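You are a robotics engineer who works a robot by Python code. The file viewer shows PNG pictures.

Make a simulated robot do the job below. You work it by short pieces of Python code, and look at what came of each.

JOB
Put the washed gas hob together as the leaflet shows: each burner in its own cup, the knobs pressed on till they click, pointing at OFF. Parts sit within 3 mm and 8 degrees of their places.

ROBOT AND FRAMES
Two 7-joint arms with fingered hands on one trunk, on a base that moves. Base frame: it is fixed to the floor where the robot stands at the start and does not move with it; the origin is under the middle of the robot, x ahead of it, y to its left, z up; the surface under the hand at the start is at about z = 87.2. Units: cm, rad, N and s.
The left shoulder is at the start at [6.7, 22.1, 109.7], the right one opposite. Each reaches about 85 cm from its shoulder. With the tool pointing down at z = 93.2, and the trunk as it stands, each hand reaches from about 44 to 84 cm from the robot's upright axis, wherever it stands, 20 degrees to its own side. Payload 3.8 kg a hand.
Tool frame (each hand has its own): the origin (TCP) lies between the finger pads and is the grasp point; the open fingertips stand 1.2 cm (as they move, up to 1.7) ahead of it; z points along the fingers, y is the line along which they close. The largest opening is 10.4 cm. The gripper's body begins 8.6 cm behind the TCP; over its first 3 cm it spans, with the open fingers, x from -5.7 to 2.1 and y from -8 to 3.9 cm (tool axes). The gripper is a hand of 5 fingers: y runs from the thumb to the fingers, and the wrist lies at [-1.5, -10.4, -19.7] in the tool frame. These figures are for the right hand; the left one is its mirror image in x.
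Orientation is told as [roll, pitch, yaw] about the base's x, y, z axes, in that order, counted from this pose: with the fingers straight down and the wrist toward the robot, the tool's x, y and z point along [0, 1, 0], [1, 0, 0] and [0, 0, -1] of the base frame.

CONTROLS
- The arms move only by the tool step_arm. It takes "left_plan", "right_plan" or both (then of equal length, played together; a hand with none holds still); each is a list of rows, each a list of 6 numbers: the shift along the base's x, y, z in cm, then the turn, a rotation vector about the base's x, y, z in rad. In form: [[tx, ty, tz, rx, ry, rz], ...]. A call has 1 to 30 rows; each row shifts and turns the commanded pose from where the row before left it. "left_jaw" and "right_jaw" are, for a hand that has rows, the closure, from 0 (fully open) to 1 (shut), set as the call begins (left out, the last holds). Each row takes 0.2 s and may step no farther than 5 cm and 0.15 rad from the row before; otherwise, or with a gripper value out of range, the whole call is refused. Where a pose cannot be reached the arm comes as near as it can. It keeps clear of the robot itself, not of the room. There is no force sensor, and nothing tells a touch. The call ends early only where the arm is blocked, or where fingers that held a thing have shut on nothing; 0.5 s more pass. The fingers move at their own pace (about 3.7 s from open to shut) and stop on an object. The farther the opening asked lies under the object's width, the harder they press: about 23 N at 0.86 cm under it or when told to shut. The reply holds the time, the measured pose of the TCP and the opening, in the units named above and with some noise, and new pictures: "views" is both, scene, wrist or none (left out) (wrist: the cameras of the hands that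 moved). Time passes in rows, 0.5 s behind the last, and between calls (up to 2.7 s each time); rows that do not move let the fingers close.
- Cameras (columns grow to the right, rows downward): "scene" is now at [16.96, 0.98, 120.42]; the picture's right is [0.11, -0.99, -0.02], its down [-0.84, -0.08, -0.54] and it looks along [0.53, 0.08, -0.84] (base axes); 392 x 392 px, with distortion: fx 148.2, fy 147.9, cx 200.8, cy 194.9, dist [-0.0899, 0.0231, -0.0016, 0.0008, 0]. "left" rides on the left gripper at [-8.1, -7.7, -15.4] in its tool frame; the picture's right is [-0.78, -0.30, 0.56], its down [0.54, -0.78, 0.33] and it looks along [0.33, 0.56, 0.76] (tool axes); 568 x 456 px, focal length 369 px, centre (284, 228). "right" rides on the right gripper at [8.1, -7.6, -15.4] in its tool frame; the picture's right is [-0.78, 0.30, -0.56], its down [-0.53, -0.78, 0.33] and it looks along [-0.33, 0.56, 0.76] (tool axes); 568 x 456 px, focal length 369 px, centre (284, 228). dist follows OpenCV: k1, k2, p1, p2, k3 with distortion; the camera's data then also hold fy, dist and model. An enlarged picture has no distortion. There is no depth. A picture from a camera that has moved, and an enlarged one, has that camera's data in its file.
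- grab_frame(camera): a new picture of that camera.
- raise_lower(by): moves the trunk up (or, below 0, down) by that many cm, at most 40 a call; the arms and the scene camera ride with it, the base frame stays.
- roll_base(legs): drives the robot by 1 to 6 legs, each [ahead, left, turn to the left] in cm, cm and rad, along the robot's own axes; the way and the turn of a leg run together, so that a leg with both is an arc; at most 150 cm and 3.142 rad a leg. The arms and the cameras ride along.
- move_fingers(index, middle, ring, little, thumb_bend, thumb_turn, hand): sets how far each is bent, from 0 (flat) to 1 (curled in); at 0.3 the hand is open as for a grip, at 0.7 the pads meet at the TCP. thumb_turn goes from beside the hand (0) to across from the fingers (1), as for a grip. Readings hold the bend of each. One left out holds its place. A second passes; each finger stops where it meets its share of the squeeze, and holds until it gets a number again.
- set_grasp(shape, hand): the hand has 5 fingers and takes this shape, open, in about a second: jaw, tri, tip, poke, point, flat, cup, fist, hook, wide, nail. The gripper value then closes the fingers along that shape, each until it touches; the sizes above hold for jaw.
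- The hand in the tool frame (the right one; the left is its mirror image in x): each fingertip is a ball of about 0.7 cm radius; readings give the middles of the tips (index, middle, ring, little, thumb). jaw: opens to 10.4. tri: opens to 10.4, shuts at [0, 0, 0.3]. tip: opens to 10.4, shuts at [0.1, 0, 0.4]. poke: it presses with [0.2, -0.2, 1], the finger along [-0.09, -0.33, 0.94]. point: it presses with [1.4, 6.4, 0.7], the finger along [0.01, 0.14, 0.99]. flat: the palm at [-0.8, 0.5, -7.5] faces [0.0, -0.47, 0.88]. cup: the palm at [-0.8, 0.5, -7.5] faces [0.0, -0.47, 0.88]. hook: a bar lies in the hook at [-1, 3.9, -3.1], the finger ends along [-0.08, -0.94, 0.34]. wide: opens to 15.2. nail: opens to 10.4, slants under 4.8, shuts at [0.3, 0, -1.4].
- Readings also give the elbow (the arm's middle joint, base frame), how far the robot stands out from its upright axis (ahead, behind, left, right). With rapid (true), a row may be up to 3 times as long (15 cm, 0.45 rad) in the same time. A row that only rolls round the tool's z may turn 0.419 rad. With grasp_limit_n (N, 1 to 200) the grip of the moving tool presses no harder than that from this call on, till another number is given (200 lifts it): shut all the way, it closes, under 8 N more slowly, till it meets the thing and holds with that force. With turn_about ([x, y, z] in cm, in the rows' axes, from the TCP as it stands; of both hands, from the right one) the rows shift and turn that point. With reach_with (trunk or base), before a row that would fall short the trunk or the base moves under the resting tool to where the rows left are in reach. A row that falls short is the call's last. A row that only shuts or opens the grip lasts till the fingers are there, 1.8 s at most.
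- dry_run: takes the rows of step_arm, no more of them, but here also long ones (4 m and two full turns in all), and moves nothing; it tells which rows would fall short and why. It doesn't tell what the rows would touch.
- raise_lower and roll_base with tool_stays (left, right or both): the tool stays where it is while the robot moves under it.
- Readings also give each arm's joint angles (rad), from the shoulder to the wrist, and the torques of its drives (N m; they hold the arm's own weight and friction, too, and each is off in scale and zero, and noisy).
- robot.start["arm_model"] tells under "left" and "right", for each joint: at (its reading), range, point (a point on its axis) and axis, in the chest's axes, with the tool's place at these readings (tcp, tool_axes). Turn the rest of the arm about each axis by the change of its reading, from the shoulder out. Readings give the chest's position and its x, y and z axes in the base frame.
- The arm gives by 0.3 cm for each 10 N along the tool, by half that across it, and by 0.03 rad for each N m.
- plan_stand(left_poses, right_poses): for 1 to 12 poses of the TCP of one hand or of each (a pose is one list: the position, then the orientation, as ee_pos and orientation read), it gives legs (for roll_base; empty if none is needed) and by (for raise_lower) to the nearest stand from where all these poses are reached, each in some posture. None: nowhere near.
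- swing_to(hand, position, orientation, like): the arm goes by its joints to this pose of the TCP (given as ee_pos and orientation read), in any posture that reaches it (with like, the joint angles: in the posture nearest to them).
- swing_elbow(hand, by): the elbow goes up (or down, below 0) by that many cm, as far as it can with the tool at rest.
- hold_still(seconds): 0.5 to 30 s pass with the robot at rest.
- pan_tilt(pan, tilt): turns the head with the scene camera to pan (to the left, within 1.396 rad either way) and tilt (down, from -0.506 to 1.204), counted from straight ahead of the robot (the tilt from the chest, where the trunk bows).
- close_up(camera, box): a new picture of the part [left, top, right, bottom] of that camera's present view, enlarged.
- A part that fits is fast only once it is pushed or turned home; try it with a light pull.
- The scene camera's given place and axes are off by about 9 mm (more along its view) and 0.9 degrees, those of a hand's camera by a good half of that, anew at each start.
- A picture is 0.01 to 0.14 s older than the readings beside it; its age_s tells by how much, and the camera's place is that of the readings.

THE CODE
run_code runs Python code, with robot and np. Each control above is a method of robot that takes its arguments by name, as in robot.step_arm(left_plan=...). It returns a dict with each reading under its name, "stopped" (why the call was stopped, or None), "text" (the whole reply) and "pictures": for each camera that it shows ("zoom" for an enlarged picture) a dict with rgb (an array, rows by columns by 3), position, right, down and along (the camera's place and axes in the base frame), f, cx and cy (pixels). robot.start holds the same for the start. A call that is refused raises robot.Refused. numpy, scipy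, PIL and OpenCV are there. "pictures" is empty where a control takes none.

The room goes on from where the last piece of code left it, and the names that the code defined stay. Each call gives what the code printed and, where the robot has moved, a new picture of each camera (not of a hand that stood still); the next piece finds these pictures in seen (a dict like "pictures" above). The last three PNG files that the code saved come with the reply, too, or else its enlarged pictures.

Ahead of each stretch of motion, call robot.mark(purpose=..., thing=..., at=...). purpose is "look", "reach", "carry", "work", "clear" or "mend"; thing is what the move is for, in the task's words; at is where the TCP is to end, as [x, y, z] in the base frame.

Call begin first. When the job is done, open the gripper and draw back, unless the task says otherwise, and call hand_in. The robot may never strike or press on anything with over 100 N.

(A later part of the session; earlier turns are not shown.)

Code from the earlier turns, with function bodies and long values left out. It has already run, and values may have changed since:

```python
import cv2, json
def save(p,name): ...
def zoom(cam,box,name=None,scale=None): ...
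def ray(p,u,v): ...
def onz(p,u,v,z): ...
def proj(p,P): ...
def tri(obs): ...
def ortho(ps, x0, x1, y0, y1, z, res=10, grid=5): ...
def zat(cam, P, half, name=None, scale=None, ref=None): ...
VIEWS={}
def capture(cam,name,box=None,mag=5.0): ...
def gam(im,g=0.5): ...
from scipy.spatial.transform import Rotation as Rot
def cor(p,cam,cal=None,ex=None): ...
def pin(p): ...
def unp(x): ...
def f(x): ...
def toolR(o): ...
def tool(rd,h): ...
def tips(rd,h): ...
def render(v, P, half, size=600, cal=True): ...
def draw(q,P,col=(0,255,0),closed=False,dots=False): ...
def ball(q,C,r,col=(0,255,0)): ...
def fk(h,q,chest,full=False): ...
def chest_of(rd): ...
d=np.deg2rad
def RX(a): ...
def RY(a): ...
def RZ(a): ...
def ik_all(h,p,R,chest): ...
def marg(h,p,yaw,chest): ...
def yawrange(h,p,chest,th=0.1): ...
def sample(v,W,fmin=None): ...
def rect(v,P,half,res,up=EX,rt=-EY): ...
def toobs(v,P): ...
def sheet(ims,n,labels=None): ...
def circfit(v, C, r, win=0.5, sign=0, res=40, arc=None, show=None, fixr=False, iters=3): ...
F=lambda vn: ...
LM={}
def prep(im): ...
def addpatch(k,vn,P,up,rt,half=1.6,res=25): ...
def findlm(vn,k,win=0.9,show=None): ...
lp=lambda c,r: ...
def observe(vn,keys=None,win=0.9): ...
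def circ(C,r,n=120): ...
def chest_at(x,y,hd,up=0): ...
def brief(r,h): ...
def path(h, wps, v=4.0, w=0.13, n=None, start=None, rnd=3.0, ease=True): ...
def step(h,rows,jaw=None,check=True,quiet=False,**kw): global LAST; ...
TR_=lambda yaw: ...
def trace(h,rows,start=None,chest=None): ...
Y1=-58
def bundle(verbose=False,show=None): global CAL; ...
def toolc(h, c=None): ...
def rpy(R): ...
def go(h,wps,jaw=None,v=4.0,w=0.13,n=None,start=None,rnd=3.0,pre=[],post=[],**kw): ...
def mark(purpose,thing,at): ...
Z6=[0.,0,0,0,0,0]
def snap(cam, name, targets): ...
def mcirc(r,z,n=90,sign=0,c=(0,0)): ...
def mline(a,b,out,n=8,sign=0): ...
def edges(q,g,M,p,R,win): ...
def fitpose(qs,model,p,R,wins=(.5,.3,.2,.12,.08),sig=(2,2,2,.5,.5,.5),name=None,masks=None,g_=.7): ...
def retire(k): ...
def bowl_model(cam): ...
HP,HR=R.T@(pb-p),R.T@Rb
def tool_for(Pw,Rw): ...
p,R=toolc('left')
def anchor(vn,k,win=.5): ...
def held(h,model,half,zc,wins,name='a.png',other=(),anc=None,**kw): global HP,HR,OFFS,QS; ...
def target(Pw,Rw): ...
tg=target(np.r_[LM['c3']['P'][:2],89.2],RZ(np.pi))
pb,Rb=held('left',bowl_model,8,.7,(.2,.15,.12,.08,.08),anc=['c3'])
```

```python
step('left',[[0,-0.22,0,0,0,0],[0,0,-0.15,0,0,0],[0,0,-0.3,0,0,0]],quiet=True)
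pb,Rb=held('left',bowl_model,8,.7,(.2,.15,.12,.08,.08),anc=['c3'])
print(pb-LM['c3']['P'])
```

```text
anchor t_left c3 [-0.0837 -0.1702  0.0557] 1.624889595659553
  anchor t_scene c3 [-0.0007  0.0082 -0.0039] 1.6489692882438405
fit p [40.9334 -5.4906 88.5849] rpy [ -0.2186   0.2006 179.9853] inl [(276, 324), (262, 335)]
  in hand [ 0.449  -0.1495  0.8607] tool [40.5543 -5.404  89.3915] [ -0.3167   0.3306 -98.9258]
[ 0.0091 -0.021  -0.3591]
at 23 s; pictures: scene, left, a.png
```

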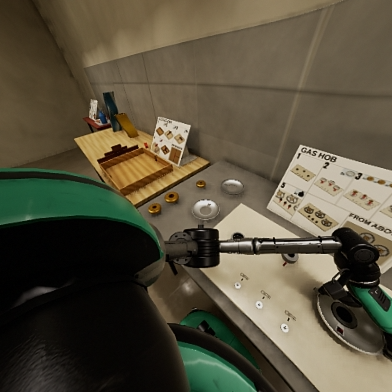

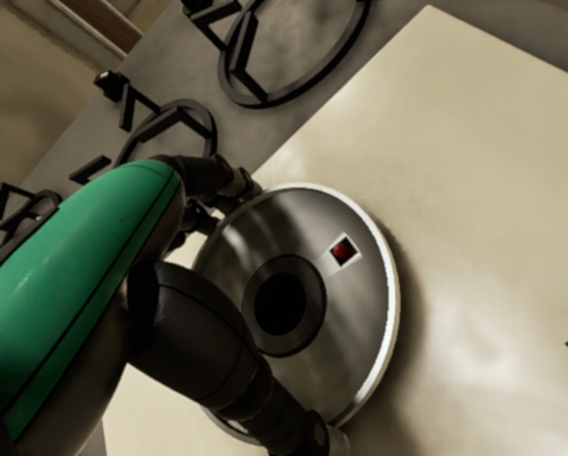

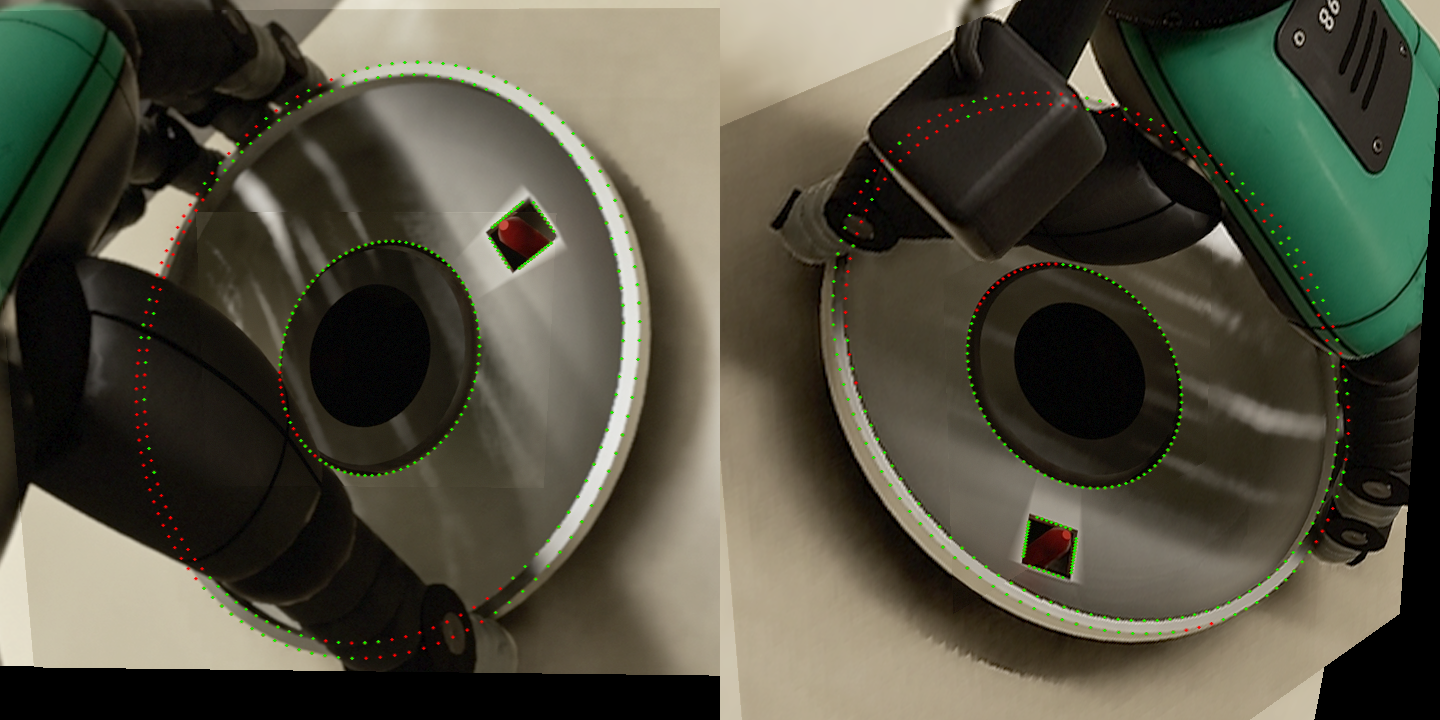

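```python
step('left',[[0,0,-0.5,0,0,0],[0,0,-0.5,0,0,0],[0,0,-0.25,0,0,0],[0,0,-0.13,0,0,0]],quiet=True)
pb,Rb=held('left',bowl_model,8,.7,(.2,.15,.12,.08,.08),anc=['c3'])
print(pb-LM['c3']['P'])
if pb[2]<87.35:
    mark('clear','drip bowl on the right cup',toolc('left')[0]+[0,0,6])
    step('left',[Z6],jaw=0.07)
    pb,Rb=held('left',bowl_model,8,.7,(.2,.15,.12,.08,.08),anc=['c3']); BOWL={'c3':(pb,Rb)}
    print(pb-LM['c3']['P'])
```

```text
anchor t_left c3 [ 0.0205 -0.155   0.1022] 1.619556821235137
  anchor t_scene c3 [-0.0084  0.0054 -0.0073] 1.6493619625811424
fit p [40.9682 -5.5396 87.3009] rpy [  -0.2807   -0.118  -179.9156] inl [(272, 316), (255, 335)]
  in hand [ 0.4418 -0.1532  0.8722] tool [40.4939 -5.4717 88.0739] [ -0.4484   0.1734 -98.851 ]
[ 0.0439 -0.0701 -1.6431]
t 25.9 stopped None | base [1.61, 7.94, 0.003] chest [0.52, 8.01, 125.02]
left [40.47, -5.44, 88.27] [ -0.29   0.29 -98.95] gap 14.16 wide [0.19, 0.19, 0.17, 0.06, 0.0, 1.0]
  tips [[-0.6, 7.75, -0.93], [1.11, 7.83, -0.91], [2.83, 7.78, -1.15], [4.36, 7.39, -3.2], [0.03, -7.87, -0.96]]
  q [0.707, 0.084, -0.941, 1.491, 1.023, -1.347, -0.761] tq [12.53, -3.75, 4.57, 5.86, 0.44, 0.68, -0.01] elbow [23.79, 30.21, 102.62]
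["left joints allow a turn about the tool's z of: [1.222, -1.745]"]
  anchor t_left c3 [-0.041  -0.2523  0.1303] 1.6234631623535871
  anchor t_scene c3 [-0.0011  0.009  -0.0046] 1.648368543454113
fit p [40.9206 -5.5071 87.1262] rpy [  -0.0228    0.0549 -179.5267] inl [(243, 284), (241, 318)]
  in hand [ 0.4684 -0.1338  1.0912] tool [40.4817 -5.3204 88.0883] [ -0.2372   0.288  -98.9388]
[-0.0037 -0.0376 -1.8178]
at 26 s; pictures: scene, left, a.png
```

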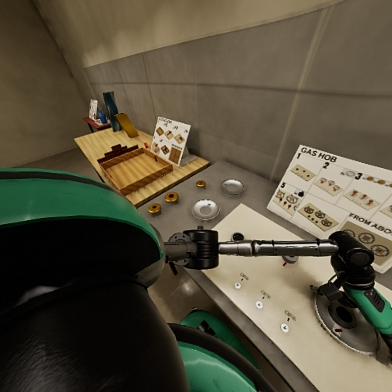

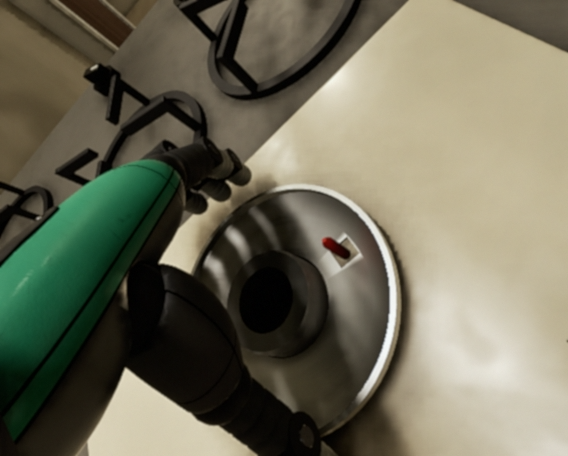

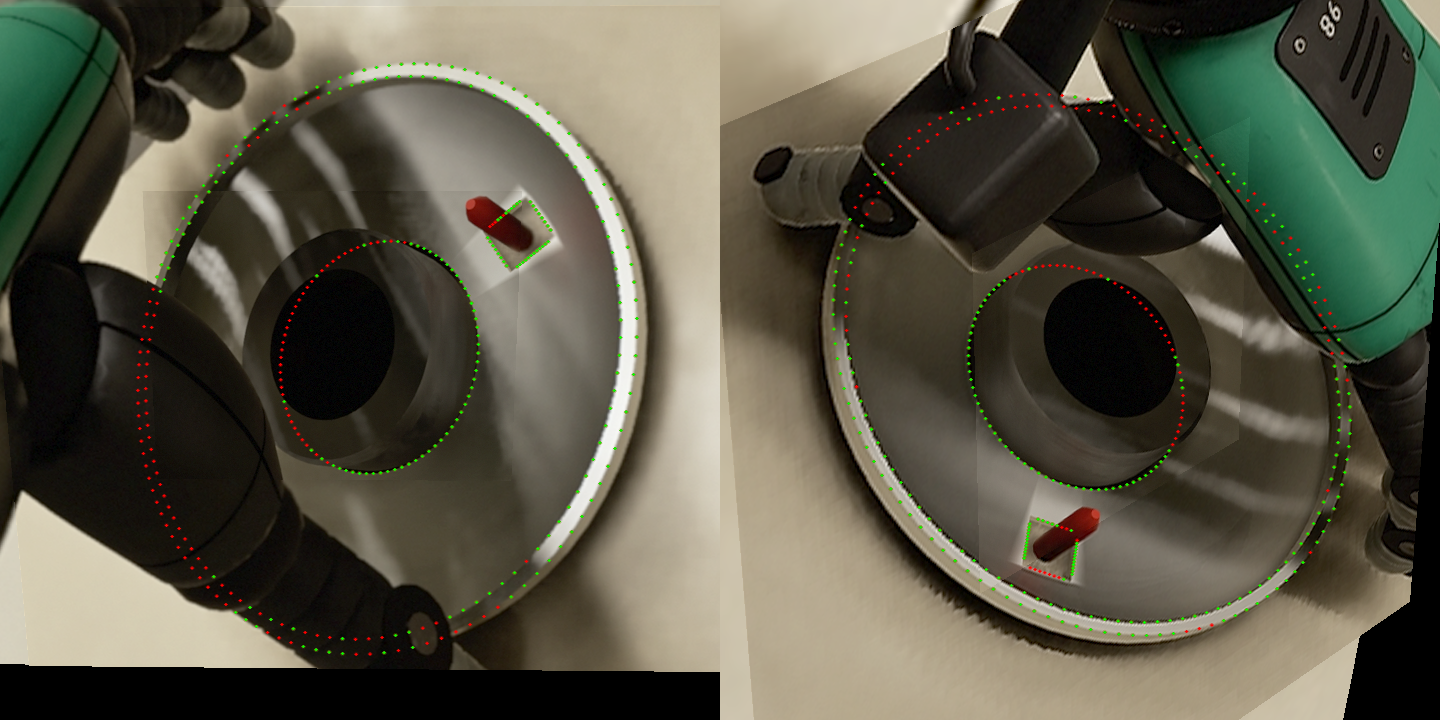

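```python
Y2=-100
p,R=toolc('left')
pg=np.r_[LM['b2']['P'][:2],86.7]-TR_(Y2)@[0.45,-0.08,0]
rows=path('left',[(p+[0,0,7],-99),(pg+[0,-4,9],Y2),(pg+[0,0,6],Y2),(pg+[0,0,2.2],Y2)],v=4.2,start=(p,R),rnd=2.5); print(len(rows),np.abs(rows).max(0))
chk=path('left',[(pg+[0,0,6],Y2),(pg,Y2),(pg+[0,0,7],Y2),([47.9,11.5,94],Y2+160),([47.9,11.5,88],Y2+160)],n=30,start=(p,R),rnd=0)
trace('left',chk); t_=robot.dry_run(left_plan=chk)['text']; print(t_)
if 'every row' in t_:
    mark('reach','middle drip bowl',pg); step('left',rows)
    p,R=toolc('left'); print(p-pg,rpy(R))
    snap('left','t_left',[(LM['b2']['P'],4)]); anchor('t_left','b2')
```

```text
17 [0.2481 4.1412 3.3165 0.0027 0.0016 0.0014]
0.73@88 0.87@88 0.79@68 0.73@64 0.71@64 0.72@72 0.76@80 0.78@88 0.72@88 0.64@88 0.62@92 0.63@92 0.62@88 0.72@84 0.83@80 0.74@59 0.63@44 0.52@32 0.43@20 0.36@12 0.32@16 0.30@16 0.32@20 0.37@72 0.46@104 0.49@119 0.45@124 0.43@132 0.44@128 0.43@124
every row is in reach
left fingertips at the last pose, as now bent (base frame): [[52.3, 17.8, 89.1], [50.9, 18.7, 89.0], [49.4, 19.5, 89.3], [47.8, 20.0, 91.4], [44.0, 4.5, 89.1]]
t 29.9 stopped None | base [1.61, 7.94, 0.003] chest [0.56, 8.0, 124.92]
left [43.5, 48.05, 88.93] [  0.17  -0.23 -99.98] gap 14.17 wide [0.19, 0.19, 0.17, 0.06, 0.0, 1.0]
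  tips [[-0.6, 7.75, -0.93], [1.11, 7.83, -0.91], [2.83, 7.78, -1.15], [4.54, 7.44, -3.3], [0.03, -7.87, -0.96]]
  q [0.492, 0.986, -0.356, 1.285, 1.665, -1.698, -1.758] tq [10.68, 9.93, 6.52, 3.14, 0.65, 0.02, -0.01] elbow [14.35, 53.99, 110.41]
["left joints allow a turn about the tool's z of: [1.571, -3.316]"]
[ 0.0801 -0.5016  2.2643] [  0.1067  -0.3656 -99.8839]
  anchor t_left b2 [-0.0627 -0.1402  0.0412] 2.7058972015084106
at 30 s; pictures: scene, left, 463_zoom.png
```

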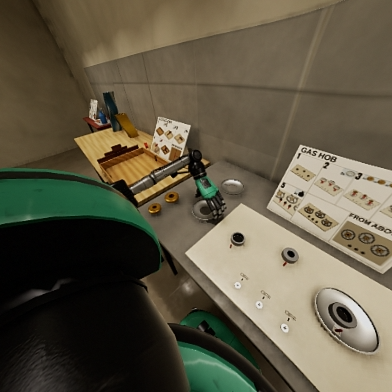

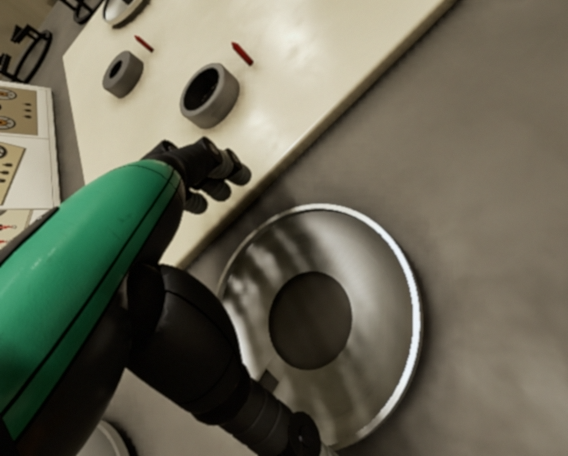

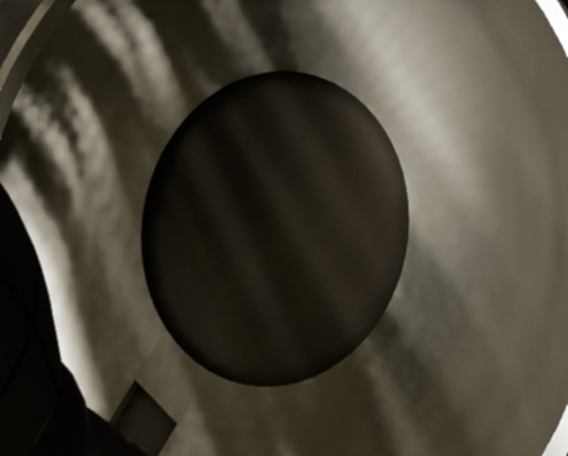

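```python
OFFS=VIEWS['t_left']['ex'][:3]
go('left',[(pg-OFFS*.6+[0,-.05,1.3],Y2),(pg-OFFS*.6+[0,-.05,0],Y2)],n=4,rnd=0,quiet=True)
step('left',[Z6],jaw=1.0,grasp_limit_n=12)
retire('b2')
p,R=toolc('left'); HP,HR=R.T@(np.r_[LM['b2']['P'][:2],85.95]-p),R.T@RZ(d(20.3))
pb,Rb=held('left',bowl_model,8,.7,(.25,.2,.15,.12,.08,.08),anc=['c1'])
```

```text
toolc [43.38   48.7562 86.5942] [ -0.0226   0.3208 -99.9833] err [-0.1254  0.1908 -0.081 ]
t 32.9 stopped None | base [1.61, 7.94, 0.003] chest [0.54, 7.98, 124.92]
left [43.53, 48.69, 86.78] [   0.      0.52 -100.04] gap 11.93 wide [0.26, 0.26, 0.28, 0.27, 0.0, 0.97]
  tips [[-0.68, 6.75, -0.22], [1.1, 6.69, 0.04], [2.84, 6.28, -0.32], [4.29, 5.91, -2.09], [0.01, -7.03, -0.43]]
  q [0.49, 0.965, -0.374, 1.229, 1.632, -1.677, -1.81] tq [9.82, 9.17, 5.3, 2.49, 0.32, 0.03, 0.01] elbow [14.65, 53.41, 110.06]
["left joints allow a turn about the tool's z of: [1.396, -3.316]"]
  anchor t_left c1 [ 0.0087 -0.072   0.1592] 1.9947503573094851
  anchor t_scene c1 [-0.0158  0.0009 -0.0092] 2.0357724729493376
fit p [43.9561 48.6703 86.0361] rpy [ 0.1516 -0.1356 21.6437] inl [(264, 302), (248, 335)]
  in hand [ 0.4925 -0.1517  0.8131] tool [43.4346 48.6702 86.6884] [  0.0114   0.5541 -99.9532]
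at 33 s; pictures: scene, left, a.png
```

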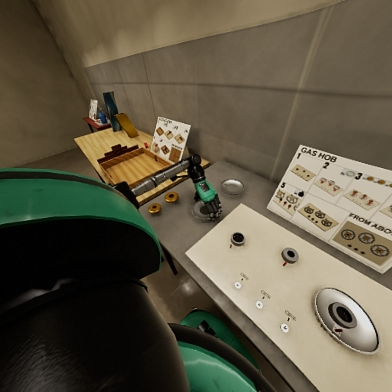

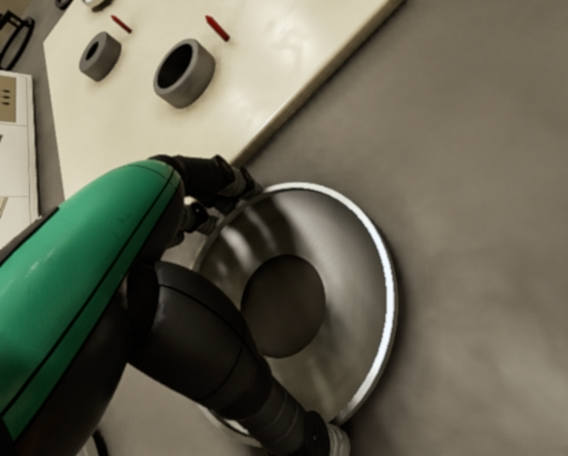

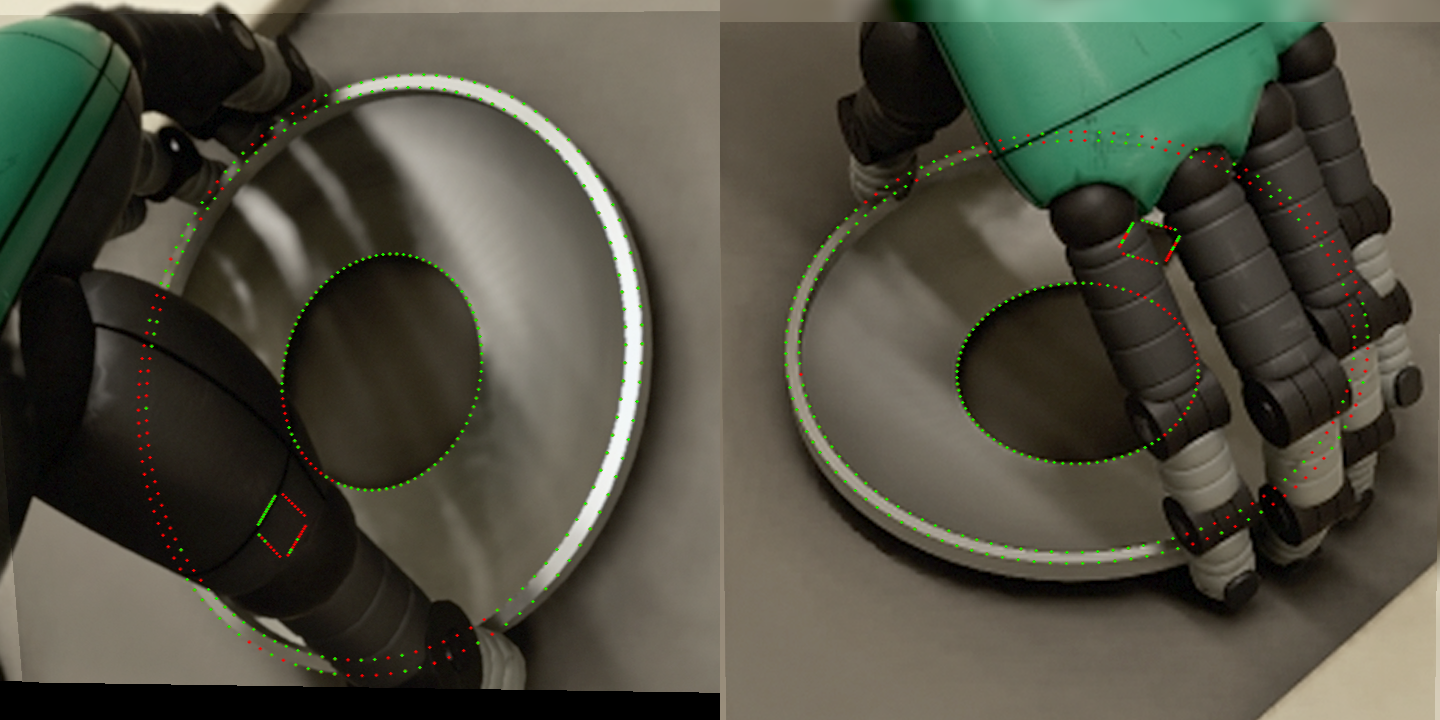

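```python
p,R=toolc('left'); HR=R.T@RZ(d(20.8)); OFFS=np.zeros(3)
tg=target(np.r_[LM['c2']['P'][:2],90.3],RZ(np.pi)); print(tg)
mark('carry','drip bowl to the rear cup',tg[0]-[0,0,3.1])
rows=path('left',[(p+[0,0,4],Y2),(p+[0,-4,7.5],Y2+12),(tg[0]+[0,1,3.5],tg[1]-3,tg[2]),tg],v=2.5,w=.135,start=(p,R),rnd=2); print(len(rows),np.abs(rows).max(0))
step('left',rows)
pb,Rb=held('left',bowl_model,8,.7,(.3,.2,.15,.12,.08,.08),anc=['c2','c1','off2'])
print(pb-LM['c2']['P'])
```

```text
(array([48.435 , 11.4178, 91.1115]), np.float64(59.246810769048615), array([-0.0082,  0.0051, -0.    ]))
25 [0.2659 1.9711 2.1054 0.0044 0.0013 0.1339]
t 35.8 stopped stopped in row 4 (left hand): the held thing left the tool; the commanded pose is now the measured one | base [1.6, 7.94, 0.003] chest [0.4, 8.01, 124.98]
left [43.24, 46.03, 93.19] [  0.11  -0.34 -90.93] gap 10.41 wide [0.29, 0.31, 0.36, 0.39, 0.29, 0.97]
  tips [[-0.59, 6.05, 0.22], [1.1, 5.87, 0.45], [2.72, 5.24, 0.09], [4.21, 4.97, -1.46], [0.02, -5.94, 0.17]]
  q [1.379, 1.347, -1.623, 1.48, 2.225, -1.265, -1.66] tq [10.35, 2.92, 7.84, -0.21, 0.73, 0.07, -0.06] elbow [13.68, 57.95, 122.42]
["left joints allow a turn about the tool's z of: [1.745, -4.014]", 'stopped in row 4 (left hand): the held thing left the tool; the commanded pose is now the measured one']
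  anchor t_left c2 [-0.1138 -0.0362  0.0054] 1.227196602943694
  anchor t_scene c2 [-0.0082  0.0053 -0.0065] 1.2372346221355799
fit p [43.8896 46.0593 92.4087] rpy [-3.0814  2.2646 32.3548] inl [(85, 165), (88, 180)]
  in hand [ 0.5403 -0.1347  0.8464] tool [43.4584 45.9777 93.2493] [  0.1531  -0.4278 -91.1165]
[-4.0405 34.5267  3.4698]
at 39 s; pictures: scene, left, a.png
```

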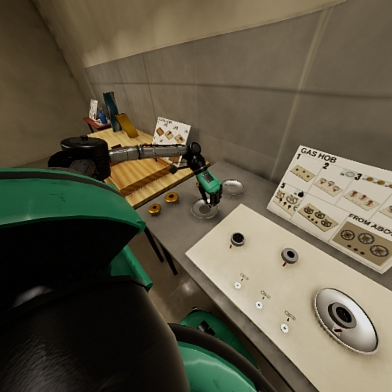

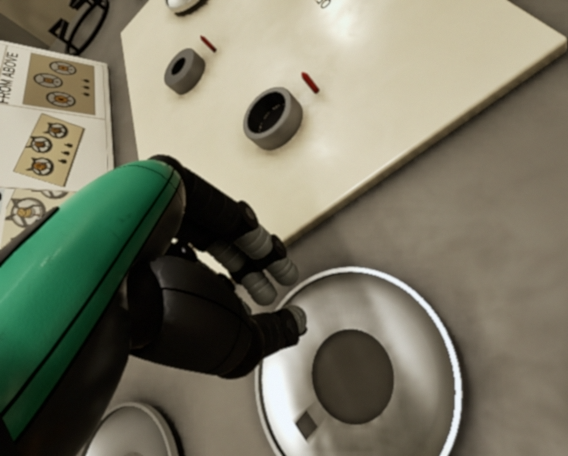

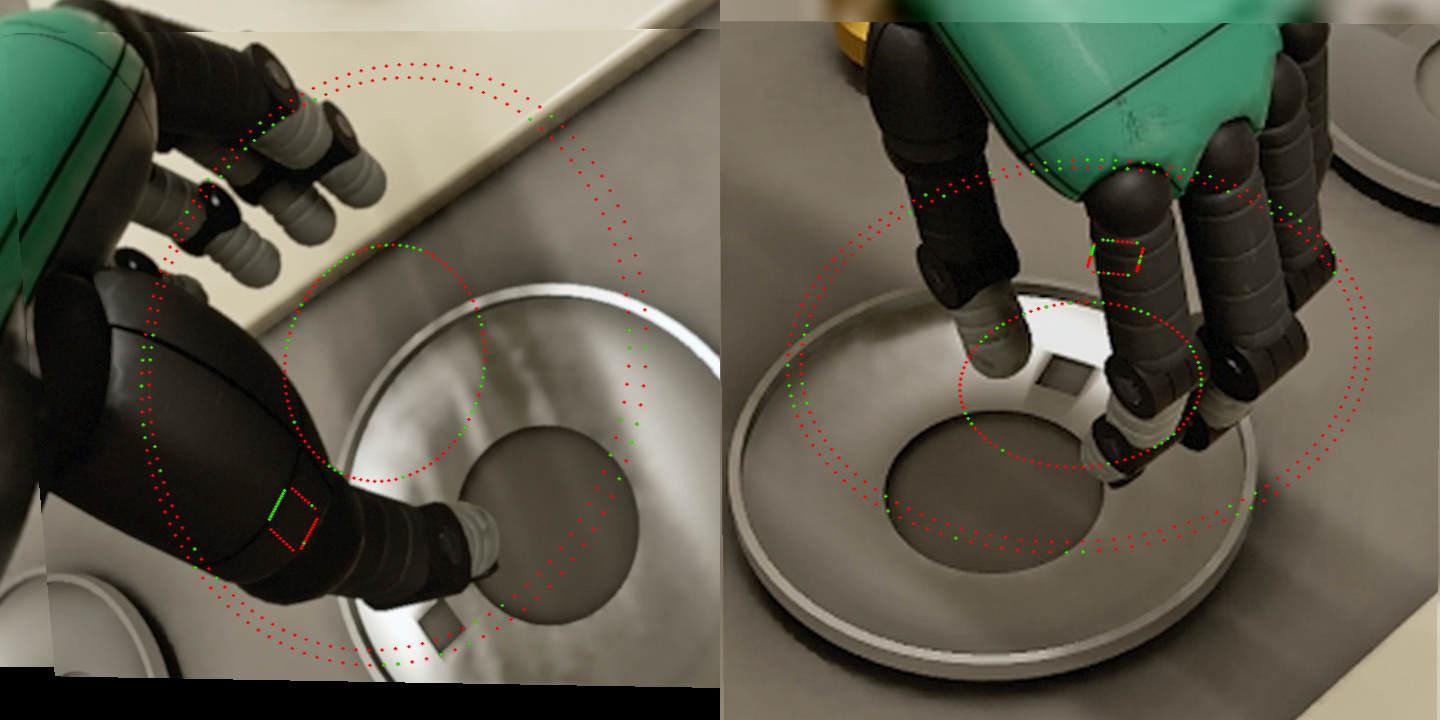

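```python
C=np.array([43.9,48.8,86.7])
QS=[render(snap(cam,'t_'+cam,[(C,8),(LM['c1']['P'],3.2)]),C,8,720) for cam in('left','scene')]
anchor('t_left','c1');anchor('t_scene','c1')
QS=[render(VIEWS['t_'+cam],C,8,720) for cam in('left','scene')]
s=circfit(VIEWS['t_left'],np.r_[C[:2],86.1],2.7,1.2,0); print(s)
pb,Rb=fitpose(QS,bowl_model,np.r_[s[0][:2],85.97],RZ(d(21)),wins=(.3,.2,.15,.12,.08,.08),sig=(2,2,.03,.003,.003,.5),name='a.png')
mark('mend','middle drip bowl',[pb[0],pb[1],86.7])
LAST=robot.move_fingers(index=0.09,middle=0.1,ring=0.09,little=0.05,thumb_bend=0.28,thumb_turn=0.97,hand='left'); brief(LAST,'left')
```

```text
anchor t_left c1 [-0.1436 -0.0348  0.0042] 2.0325462841296575
  anchor t_scene c1 [-0.0145 -0.0019 -0.0091] 2.034497250841508
(array([44.2932, 49.3956, 86.1   ]), np.float64(2.7000473211619442), np.float64(1.0), np.float64(0.003780428321112914))
fit p [44.2855 49.3836 85.9595] rpy [-0.08   -0.264  19.6487] inl [(283, 292), (303, 348)]
t 40.1 stopped None | base [1.61, 7.94, 0.003] chest [0.41, 8.03, 124.98]
left [43.26, 46.03, 93.15] [  0.06  -0.4  -91.16] gap 7.82 fingers [0.46, 0.48, 0.5, 0.53, 0.34, 0.94]
  tips [[-0.54, 3.48, 0.83], [1.11, 3.15, 1.07], [2.63, 3.03, 0.5], [4.4, 2.91, -1.06], [-0.46, -5.87, 0.13]]
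  q [1.379, 1.346, -1.623, 1.478, 2.227, -1.267, -1.663] tq [10.73, 2.72, 7.6, -0.43, 0.62, -0.01, -0.01] elbow [13.68, 57.95, 122.42]
at 40 s; pictures: scene, left, a.png
```

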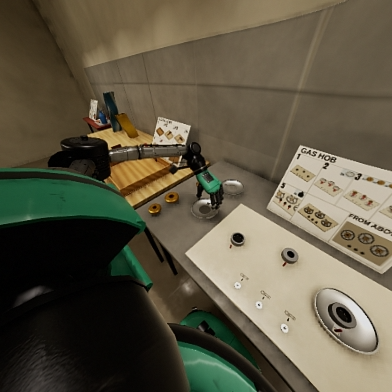

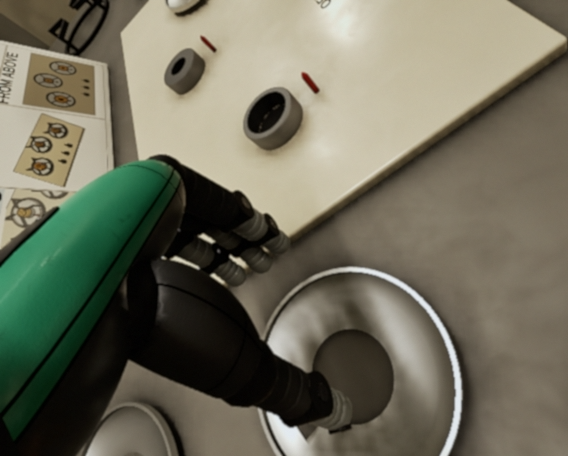

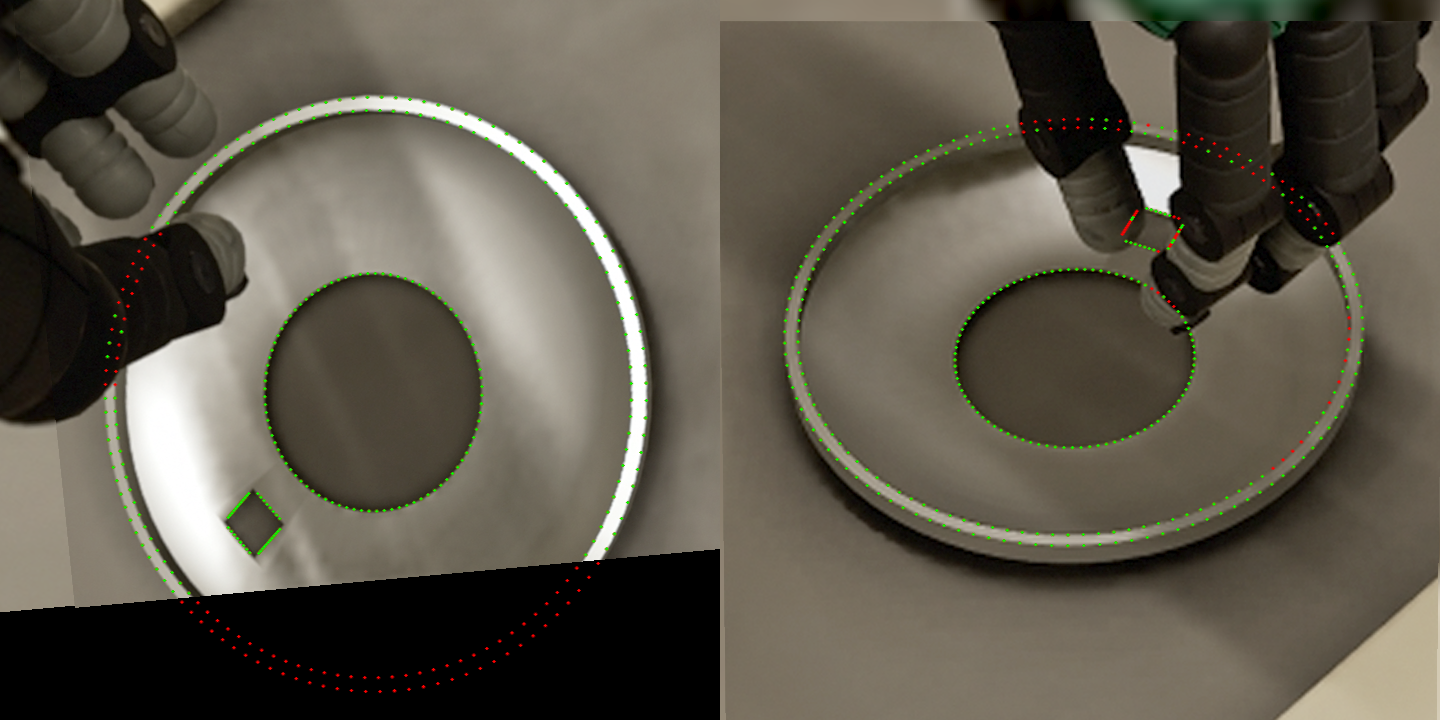

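```python
B2=pb.copy(); LM['b2n']=dict(type='circ',P=np.r_[pb[:2],86.11],r=2.7,sign=0,gone=[])
def grip_pose(Cw,yaw,tilt_deg,off):
    tv=TR_(yaw)[:,0]*np.deg2rad(tilt_deg); Rt=Rot.from_rotvec(tv).as_matrix()@TR_(yaw)
    return np.array(Cw,float)-Rt@np.array(off,float),yaw,tv
g=grip_pose(np.r_[B2[:2],90.0],Y2,5,[.45,1.3,-.37])
go('left',[g],n=6)
```

```text
t 41.8 stopped None | base [1.61, 7.94, 0.003] chest [0.41, 8.03, 124.98]
left [43.71, 50.7, 89.72] [ -0.17   5.1  -99.81] gap 10.82 fingers [0.28, 0.21, 0.21, 0.27, 0.27, 0.95]
  tips [[-0.91, 6.23, 0.2], [1.07, 7.21, 0.56], [2.94, 7.22, -0.27], [4.67, 5.88, -2.02], [-0.53, -6.19, 0.09]]
  q [1.337, 1.255, -1.632, 1.283, 2.145, -1.356, -1.873] tq [11.92, 3.32, 7.02, -0.22, 0.48, -0.11, 0.02] elbow [15.68, 57.29, 121.34]
["left joints allow a turn about the tool's z of: [1.571, -1.222]"]
  toolc [43.8533 50.8581 89.7554] [  0.004    5.0655 -99.6816] err [-0.2196  0.0892  0.0107]
at 42 s; pictures: scene, left
```

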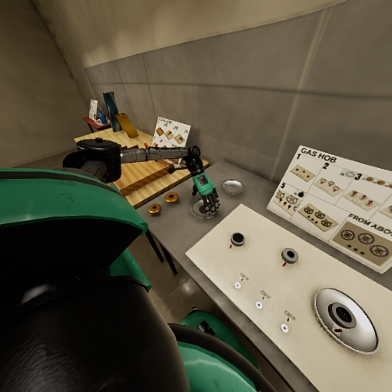

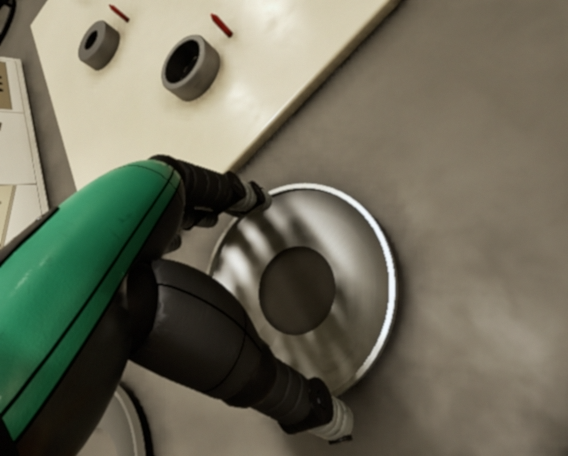

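```python
r=robot.dry_run(left_plan=[Z6]); print(r['text'])
p,R=toolc('left'); T=np.array(r['left fingertips at the last pose, as now bent (base frame)']); print((T-p)@R)
capture('left','l5',[100,50,500,456],mag=2); snap('scene','t_scene',[(p+[0,0,3],11)])
def plane_view(v,h,p,R,x,half=11,res=30,cy=1,cz=-3):
    im,_,_=rect(v,p+R@[x,cy,cz],half,res,-R[:,2],R[:,1]); im=gam(im,.6); n=int(half*res)
    for t in v['read'][h+'_fingertips']: cv2.circle(im,(int(n+(t[1]-cy)*res),int(n+(t[2]-cz)*res)),int(.7*res),(0,255,0),1)
    return im[n//2:n+n//2+20]
ims=[plane_view(VIEWS[vn],'left',*tool(VIEWS[vn]['read'],'left'),-.3) for vn in('s2','s4','s5','t_scene','l3','l5')]
save(sheet(ims,2),'a.png')
```

```text
every row is in reach
left fingertips at the last pose, as now bent (base frame): [[42.1, 44.9, 89.0], [43.8, 43.6, 88.6], [45.5, 43.2, 89.4], [47.5, 44.1, 91.2], [44.5, 57.0, 90.2]]
[[-0.7263  6.2108  0.2078]
 [ 1.168   7.2378  0.5185]
 [ 2.9112  7.2751 -0.2879]
 [ 4.7314  5.8974 -1.9727]
 [-0.3954 -6.1783  0.1013]]
at 42 s; pictures: scene, a.png
```

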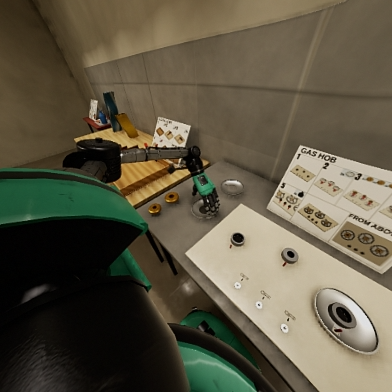

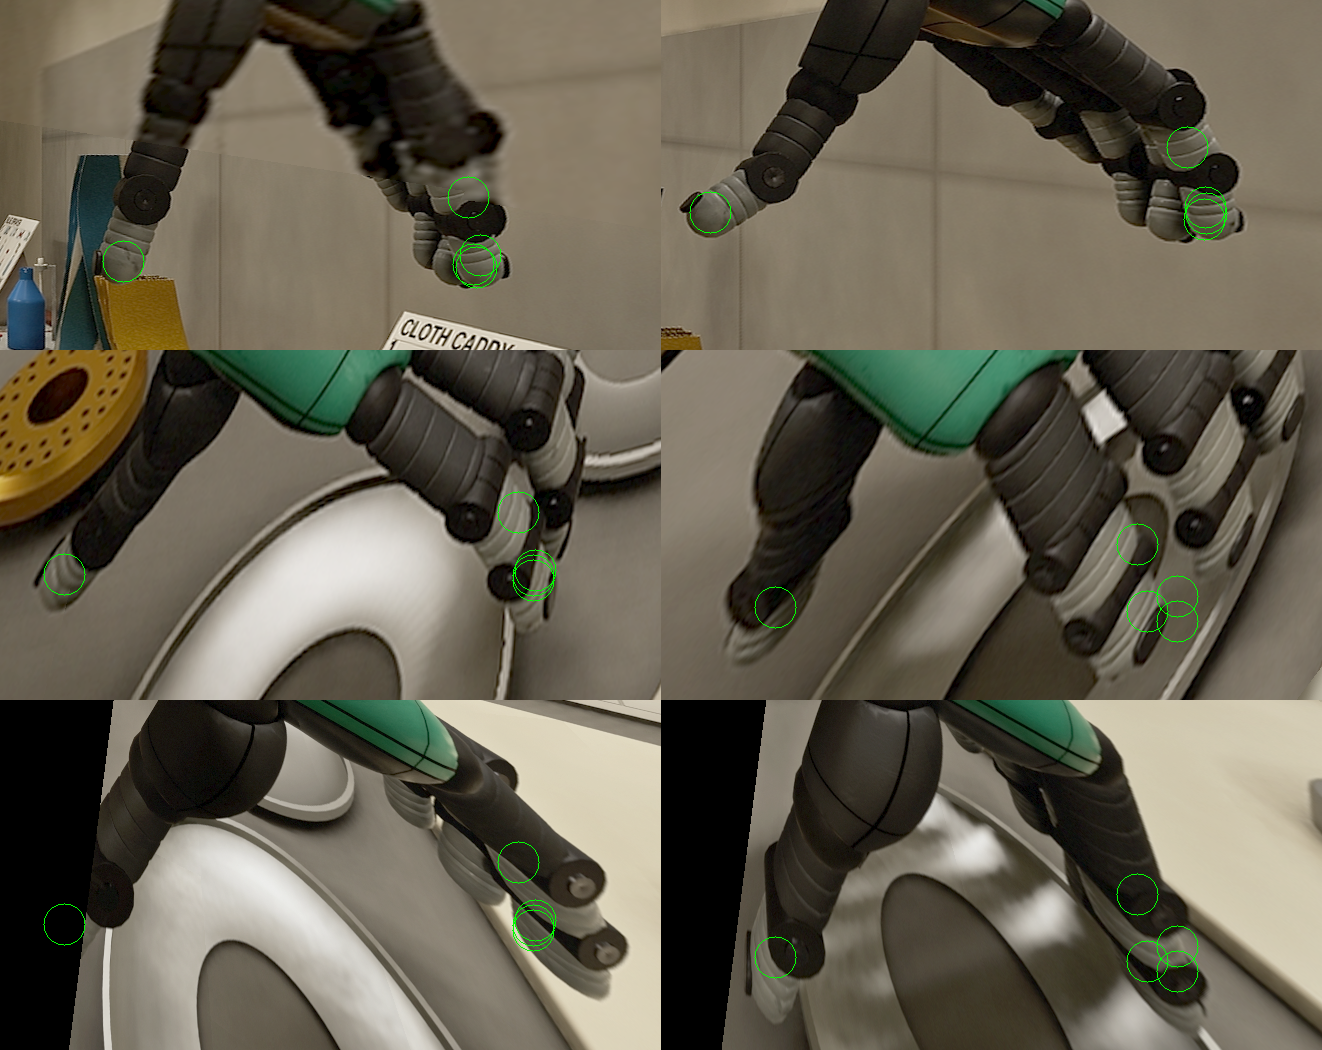

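```python
LAST=robot.set_grasp(shape='wide',hand='left'); brief(LAST,'left')
```

```text
t 42.7 stopped None | base [1.61, 7.94, 0.003] chest [0.41, 8.03, 124.98]
left [43.72, 50.69, 89.75] [ -0.06   5.1  -99.69] gap 14.96 wide [0.16, 0.16, 0.13, 0.02, 0.0, 1.0]
  tips [[-0.54, 8.12, -1.28], [1.1, 8.32, -1.2], [2.83, 8.31, -1.68], [4.51, 7.55, -3.49], [0.06, -8.26, -1.36]]
  q [1.337, 1.255, -1.632, 1.283, 2.145, -1.356, -1.871] tq [11.4, 3.33, 7.08, -0.77, 0.57, -0.14, 0.01] elbow [15.68, 57.29, 121.34]
at 43 s; pictures: scene, left
```

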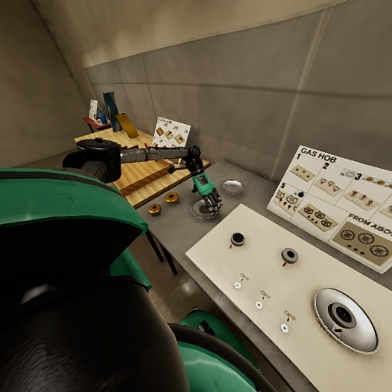

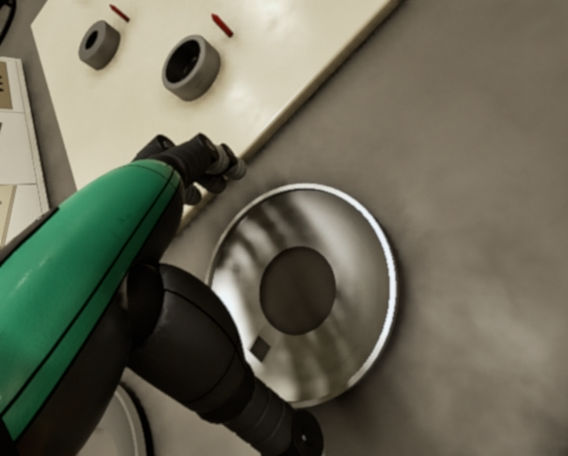

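```python
snap('left','t_left',[(LM['b2n']['P'],4)]); anchor('t_left','b2n'); OFFS=VIEWS['t_left']['ex'][:3]
g1=grip_pose(np.r_[B2[:2],88.2]-OFFS,Y2,7,[.2,.55,-.42]); g2=grip_pose(np.r_[B2[:2],87.05]-OFFS,Y2,7,[.2,.65,-.43]); g3=grip_pose(np.r_[B2[:2],87.0]-OFFS,Y2,7,[.2,1.05,-.485])
go('left',[g1,g2,g3],v=.7,rnd=0.3)
p,R=toolc('left'); HP,HR=R.T@(B2-p-OFFS),R.T@RZ(d(19.65))
pb,Rb=held('left',bowl_model,8,.7,(.25,.2,.15,.12,.08,.08),anc=['c1'])
print((p+OFFS+np.array(LAST['left_fingertips'])@R.T-pb))
```

```text
anchor t_left b2n [-0.0784 -0.1493  0.0385] 2.702118967541271
t 44.4 stopped None | base [1.61, 7.94, 0.003] chest [0.41, 8.03, 124.98]
left [44.5, 50.42, 86.6] [   0.      6.88 -100.1 ] gap 15.15 wide [0.15, 0.16, 0.13, 0.0, 0.0, 1.0]
  tips [[-0.57, 8.23, -1.44], [1.12, 8.34, -1.31], [2.83, 8.31, -1.68], [4.55, 7.74, -3.61], [-0.03, -8.38, -1.46]]
  q [1.281, 1.196, -1.637, 1.229, 2.124, -1.295, -1.897] tq [11.51, 3.47, 6.95, -0.71, 0.61, -0.24, -0.04] elbow [17.36, 56.2, 120.23]
["left joints allow a turn about the tool's z of: [1.571, -1.222]"]
  toolc [44.5051 50.6372 86.5445] [   0.0653    6.8747 -100.0885] err [ 0.1468 -0.015  -0.0636]
  anchor t_left c1 [-0.0855 -0.0642  0.1141] 2.0270486467912034
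  anchor t_scene c1 [-0.0177 -0.0007 -0.0107] 2.0342731382782846
fit p [44.31   49.4678 85.8998] rpy [-1.1125 -0.3019 19.5731] inl [(212, 320), (197, 341)]
  in hand [0.0851 1.1901 0.6209] tool [44.5051 50.6372 86.5445] [   0.0653    6.8747 -100.0885]
[[-1.9147 -7.0088  1.2027]
 [-0.2672 -7.3973  1.0623]
 [ 1.4134 -7.7113  1.4352]
 [ 3.1633 -7.6827  3.4215]
 [ 1.5051  9.1298  3.2113]]
at 44 s; pictures: scene, left, a.png
```

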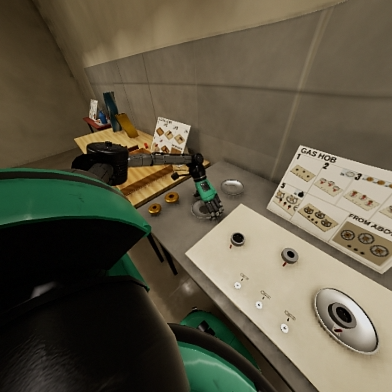

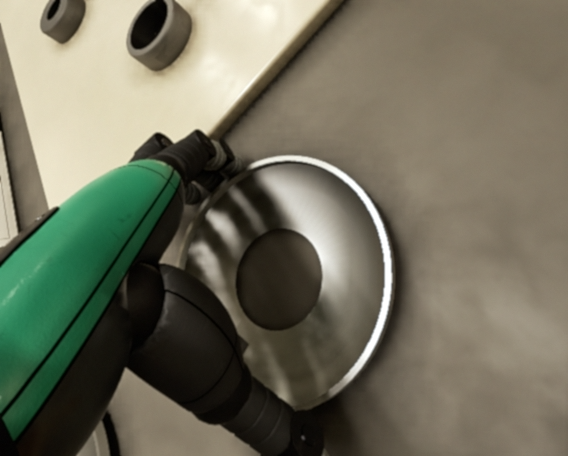

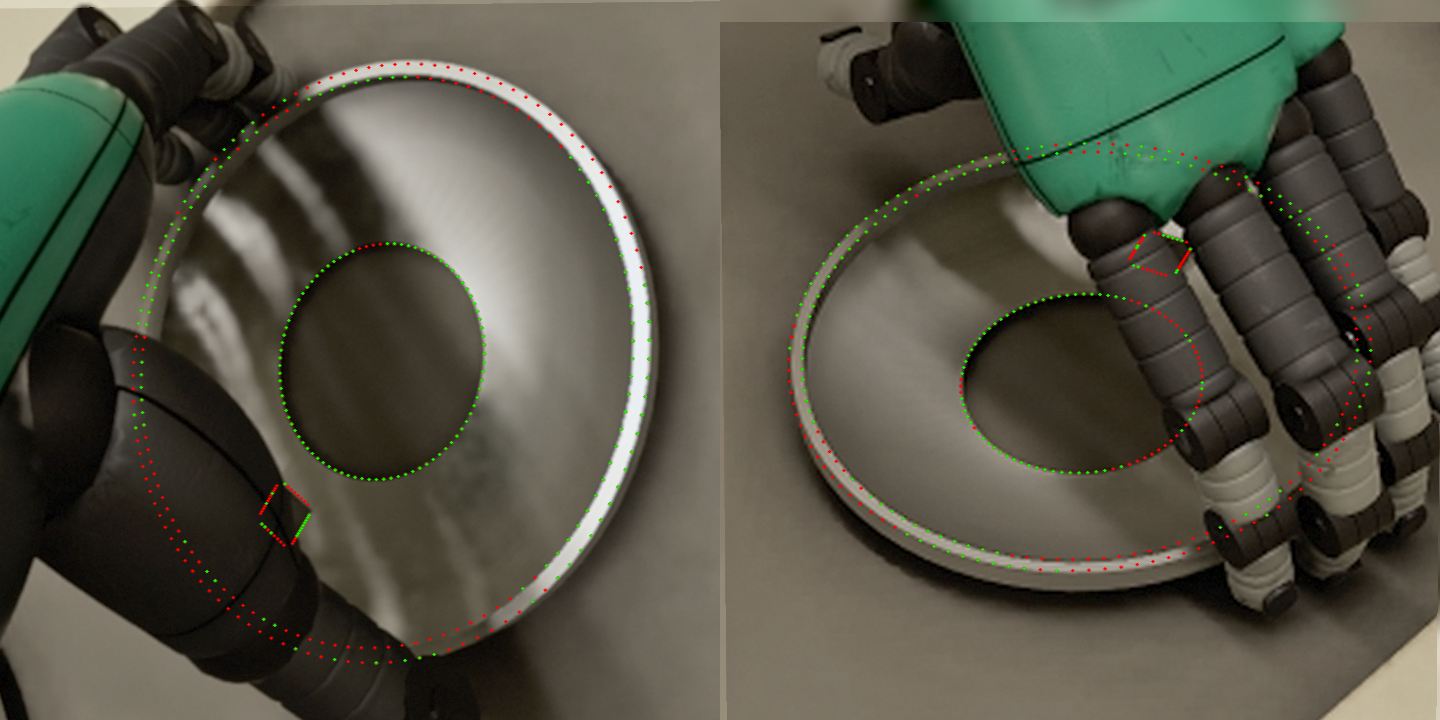

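```python
LAST=robot.move_fingers(thumb_bend=0.5,hand='left'); brief(LAST,'left')
```

```text
t 45.5 stopped None | base [1.61, 7.94, 0.003] chest [0.4, 8.03, 124.98]
left [44.49, 50.41, 86.64] [   0.06    6.99 -100.1 ] gap 12.76 fingers [0.14, 0.16, 0.13, 0.0, 0.3, 1.0]
  tips [[-0.58, 8.31, -1.52], [1.12, 8.34, -1.31], [2.83, 8.31, -1.68], [4.55, 7.74, -3.61], [1.61, -5.7, 0.06]]
  q [1.283, 1.196, -1.637, 1.23, 2.122, -1.293, -1.895] tq [12.15, 4.17, 6.76, -0.48, 0.56, -0.04, 0.0] elbow [17.36, 56.2, 120.23]
at 46 s; pictures: scene, left
```

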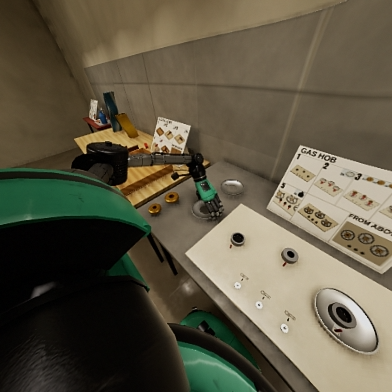

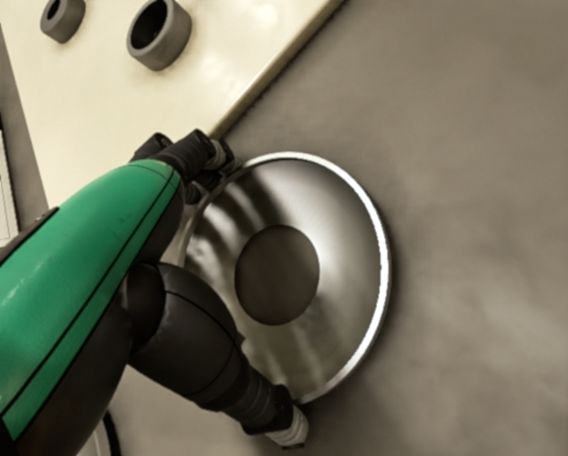

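```python
def tipsnow(h):
    r=robot.dry_run(**{h+'_plan':[Z6]}); p,R=toolc(h); T=np.array(r[h+' fingertips at the last pose, as now bent (base frame)']); return T,(T-p)@R
print(tipsnow('left'))
p,R=toolc('left'); HP,HR=R.T@(B2+[-.05,-.3,0]-p-OFFS),R.T@RZ(d(19.65))
pb,Rb=held('left',bowl_model,8,.7,(.4,.25,.2,.15,.12,.08,.08),anc=['c1'])
```

```text
(array([[42.3, 42.5, 87.1],
       [44. , 42.2, 86.9],
       [45.7, 41.8, 87.3],
       [47.4, 41.9, 89.3],
       [47. , 55.9, 87.3]]), array([[-0.7326,  8.2661, -1.5279],
       [ 0.9933,  8.2874, -1.3259],
       [ 2.7379,  8.3338, -1.7314],
       [ 4.3974,  7.6983, -3.6658],
       [ 1.5405, -5.6722, -0.0287]]))
  anchor t_left c1 [-0.0733 -0.0598  0.1075] 2.027812113440071
  anchor t_scene c1 [-0.0139 -0.0069 -0.0101] 2.0339432547105427
fit p [44.2775 49.1805 85.9063] rpy [-1.1105 -0.2844 17.617 ] inl [(217, 313), (188, 338)]
  in hand [0.0998 1.479  0.6104] tool [44.4961 50.6308 86.5834] [   0.1035    6.94   -100.1061]
at 46 s; pictures: scene, a.png
```

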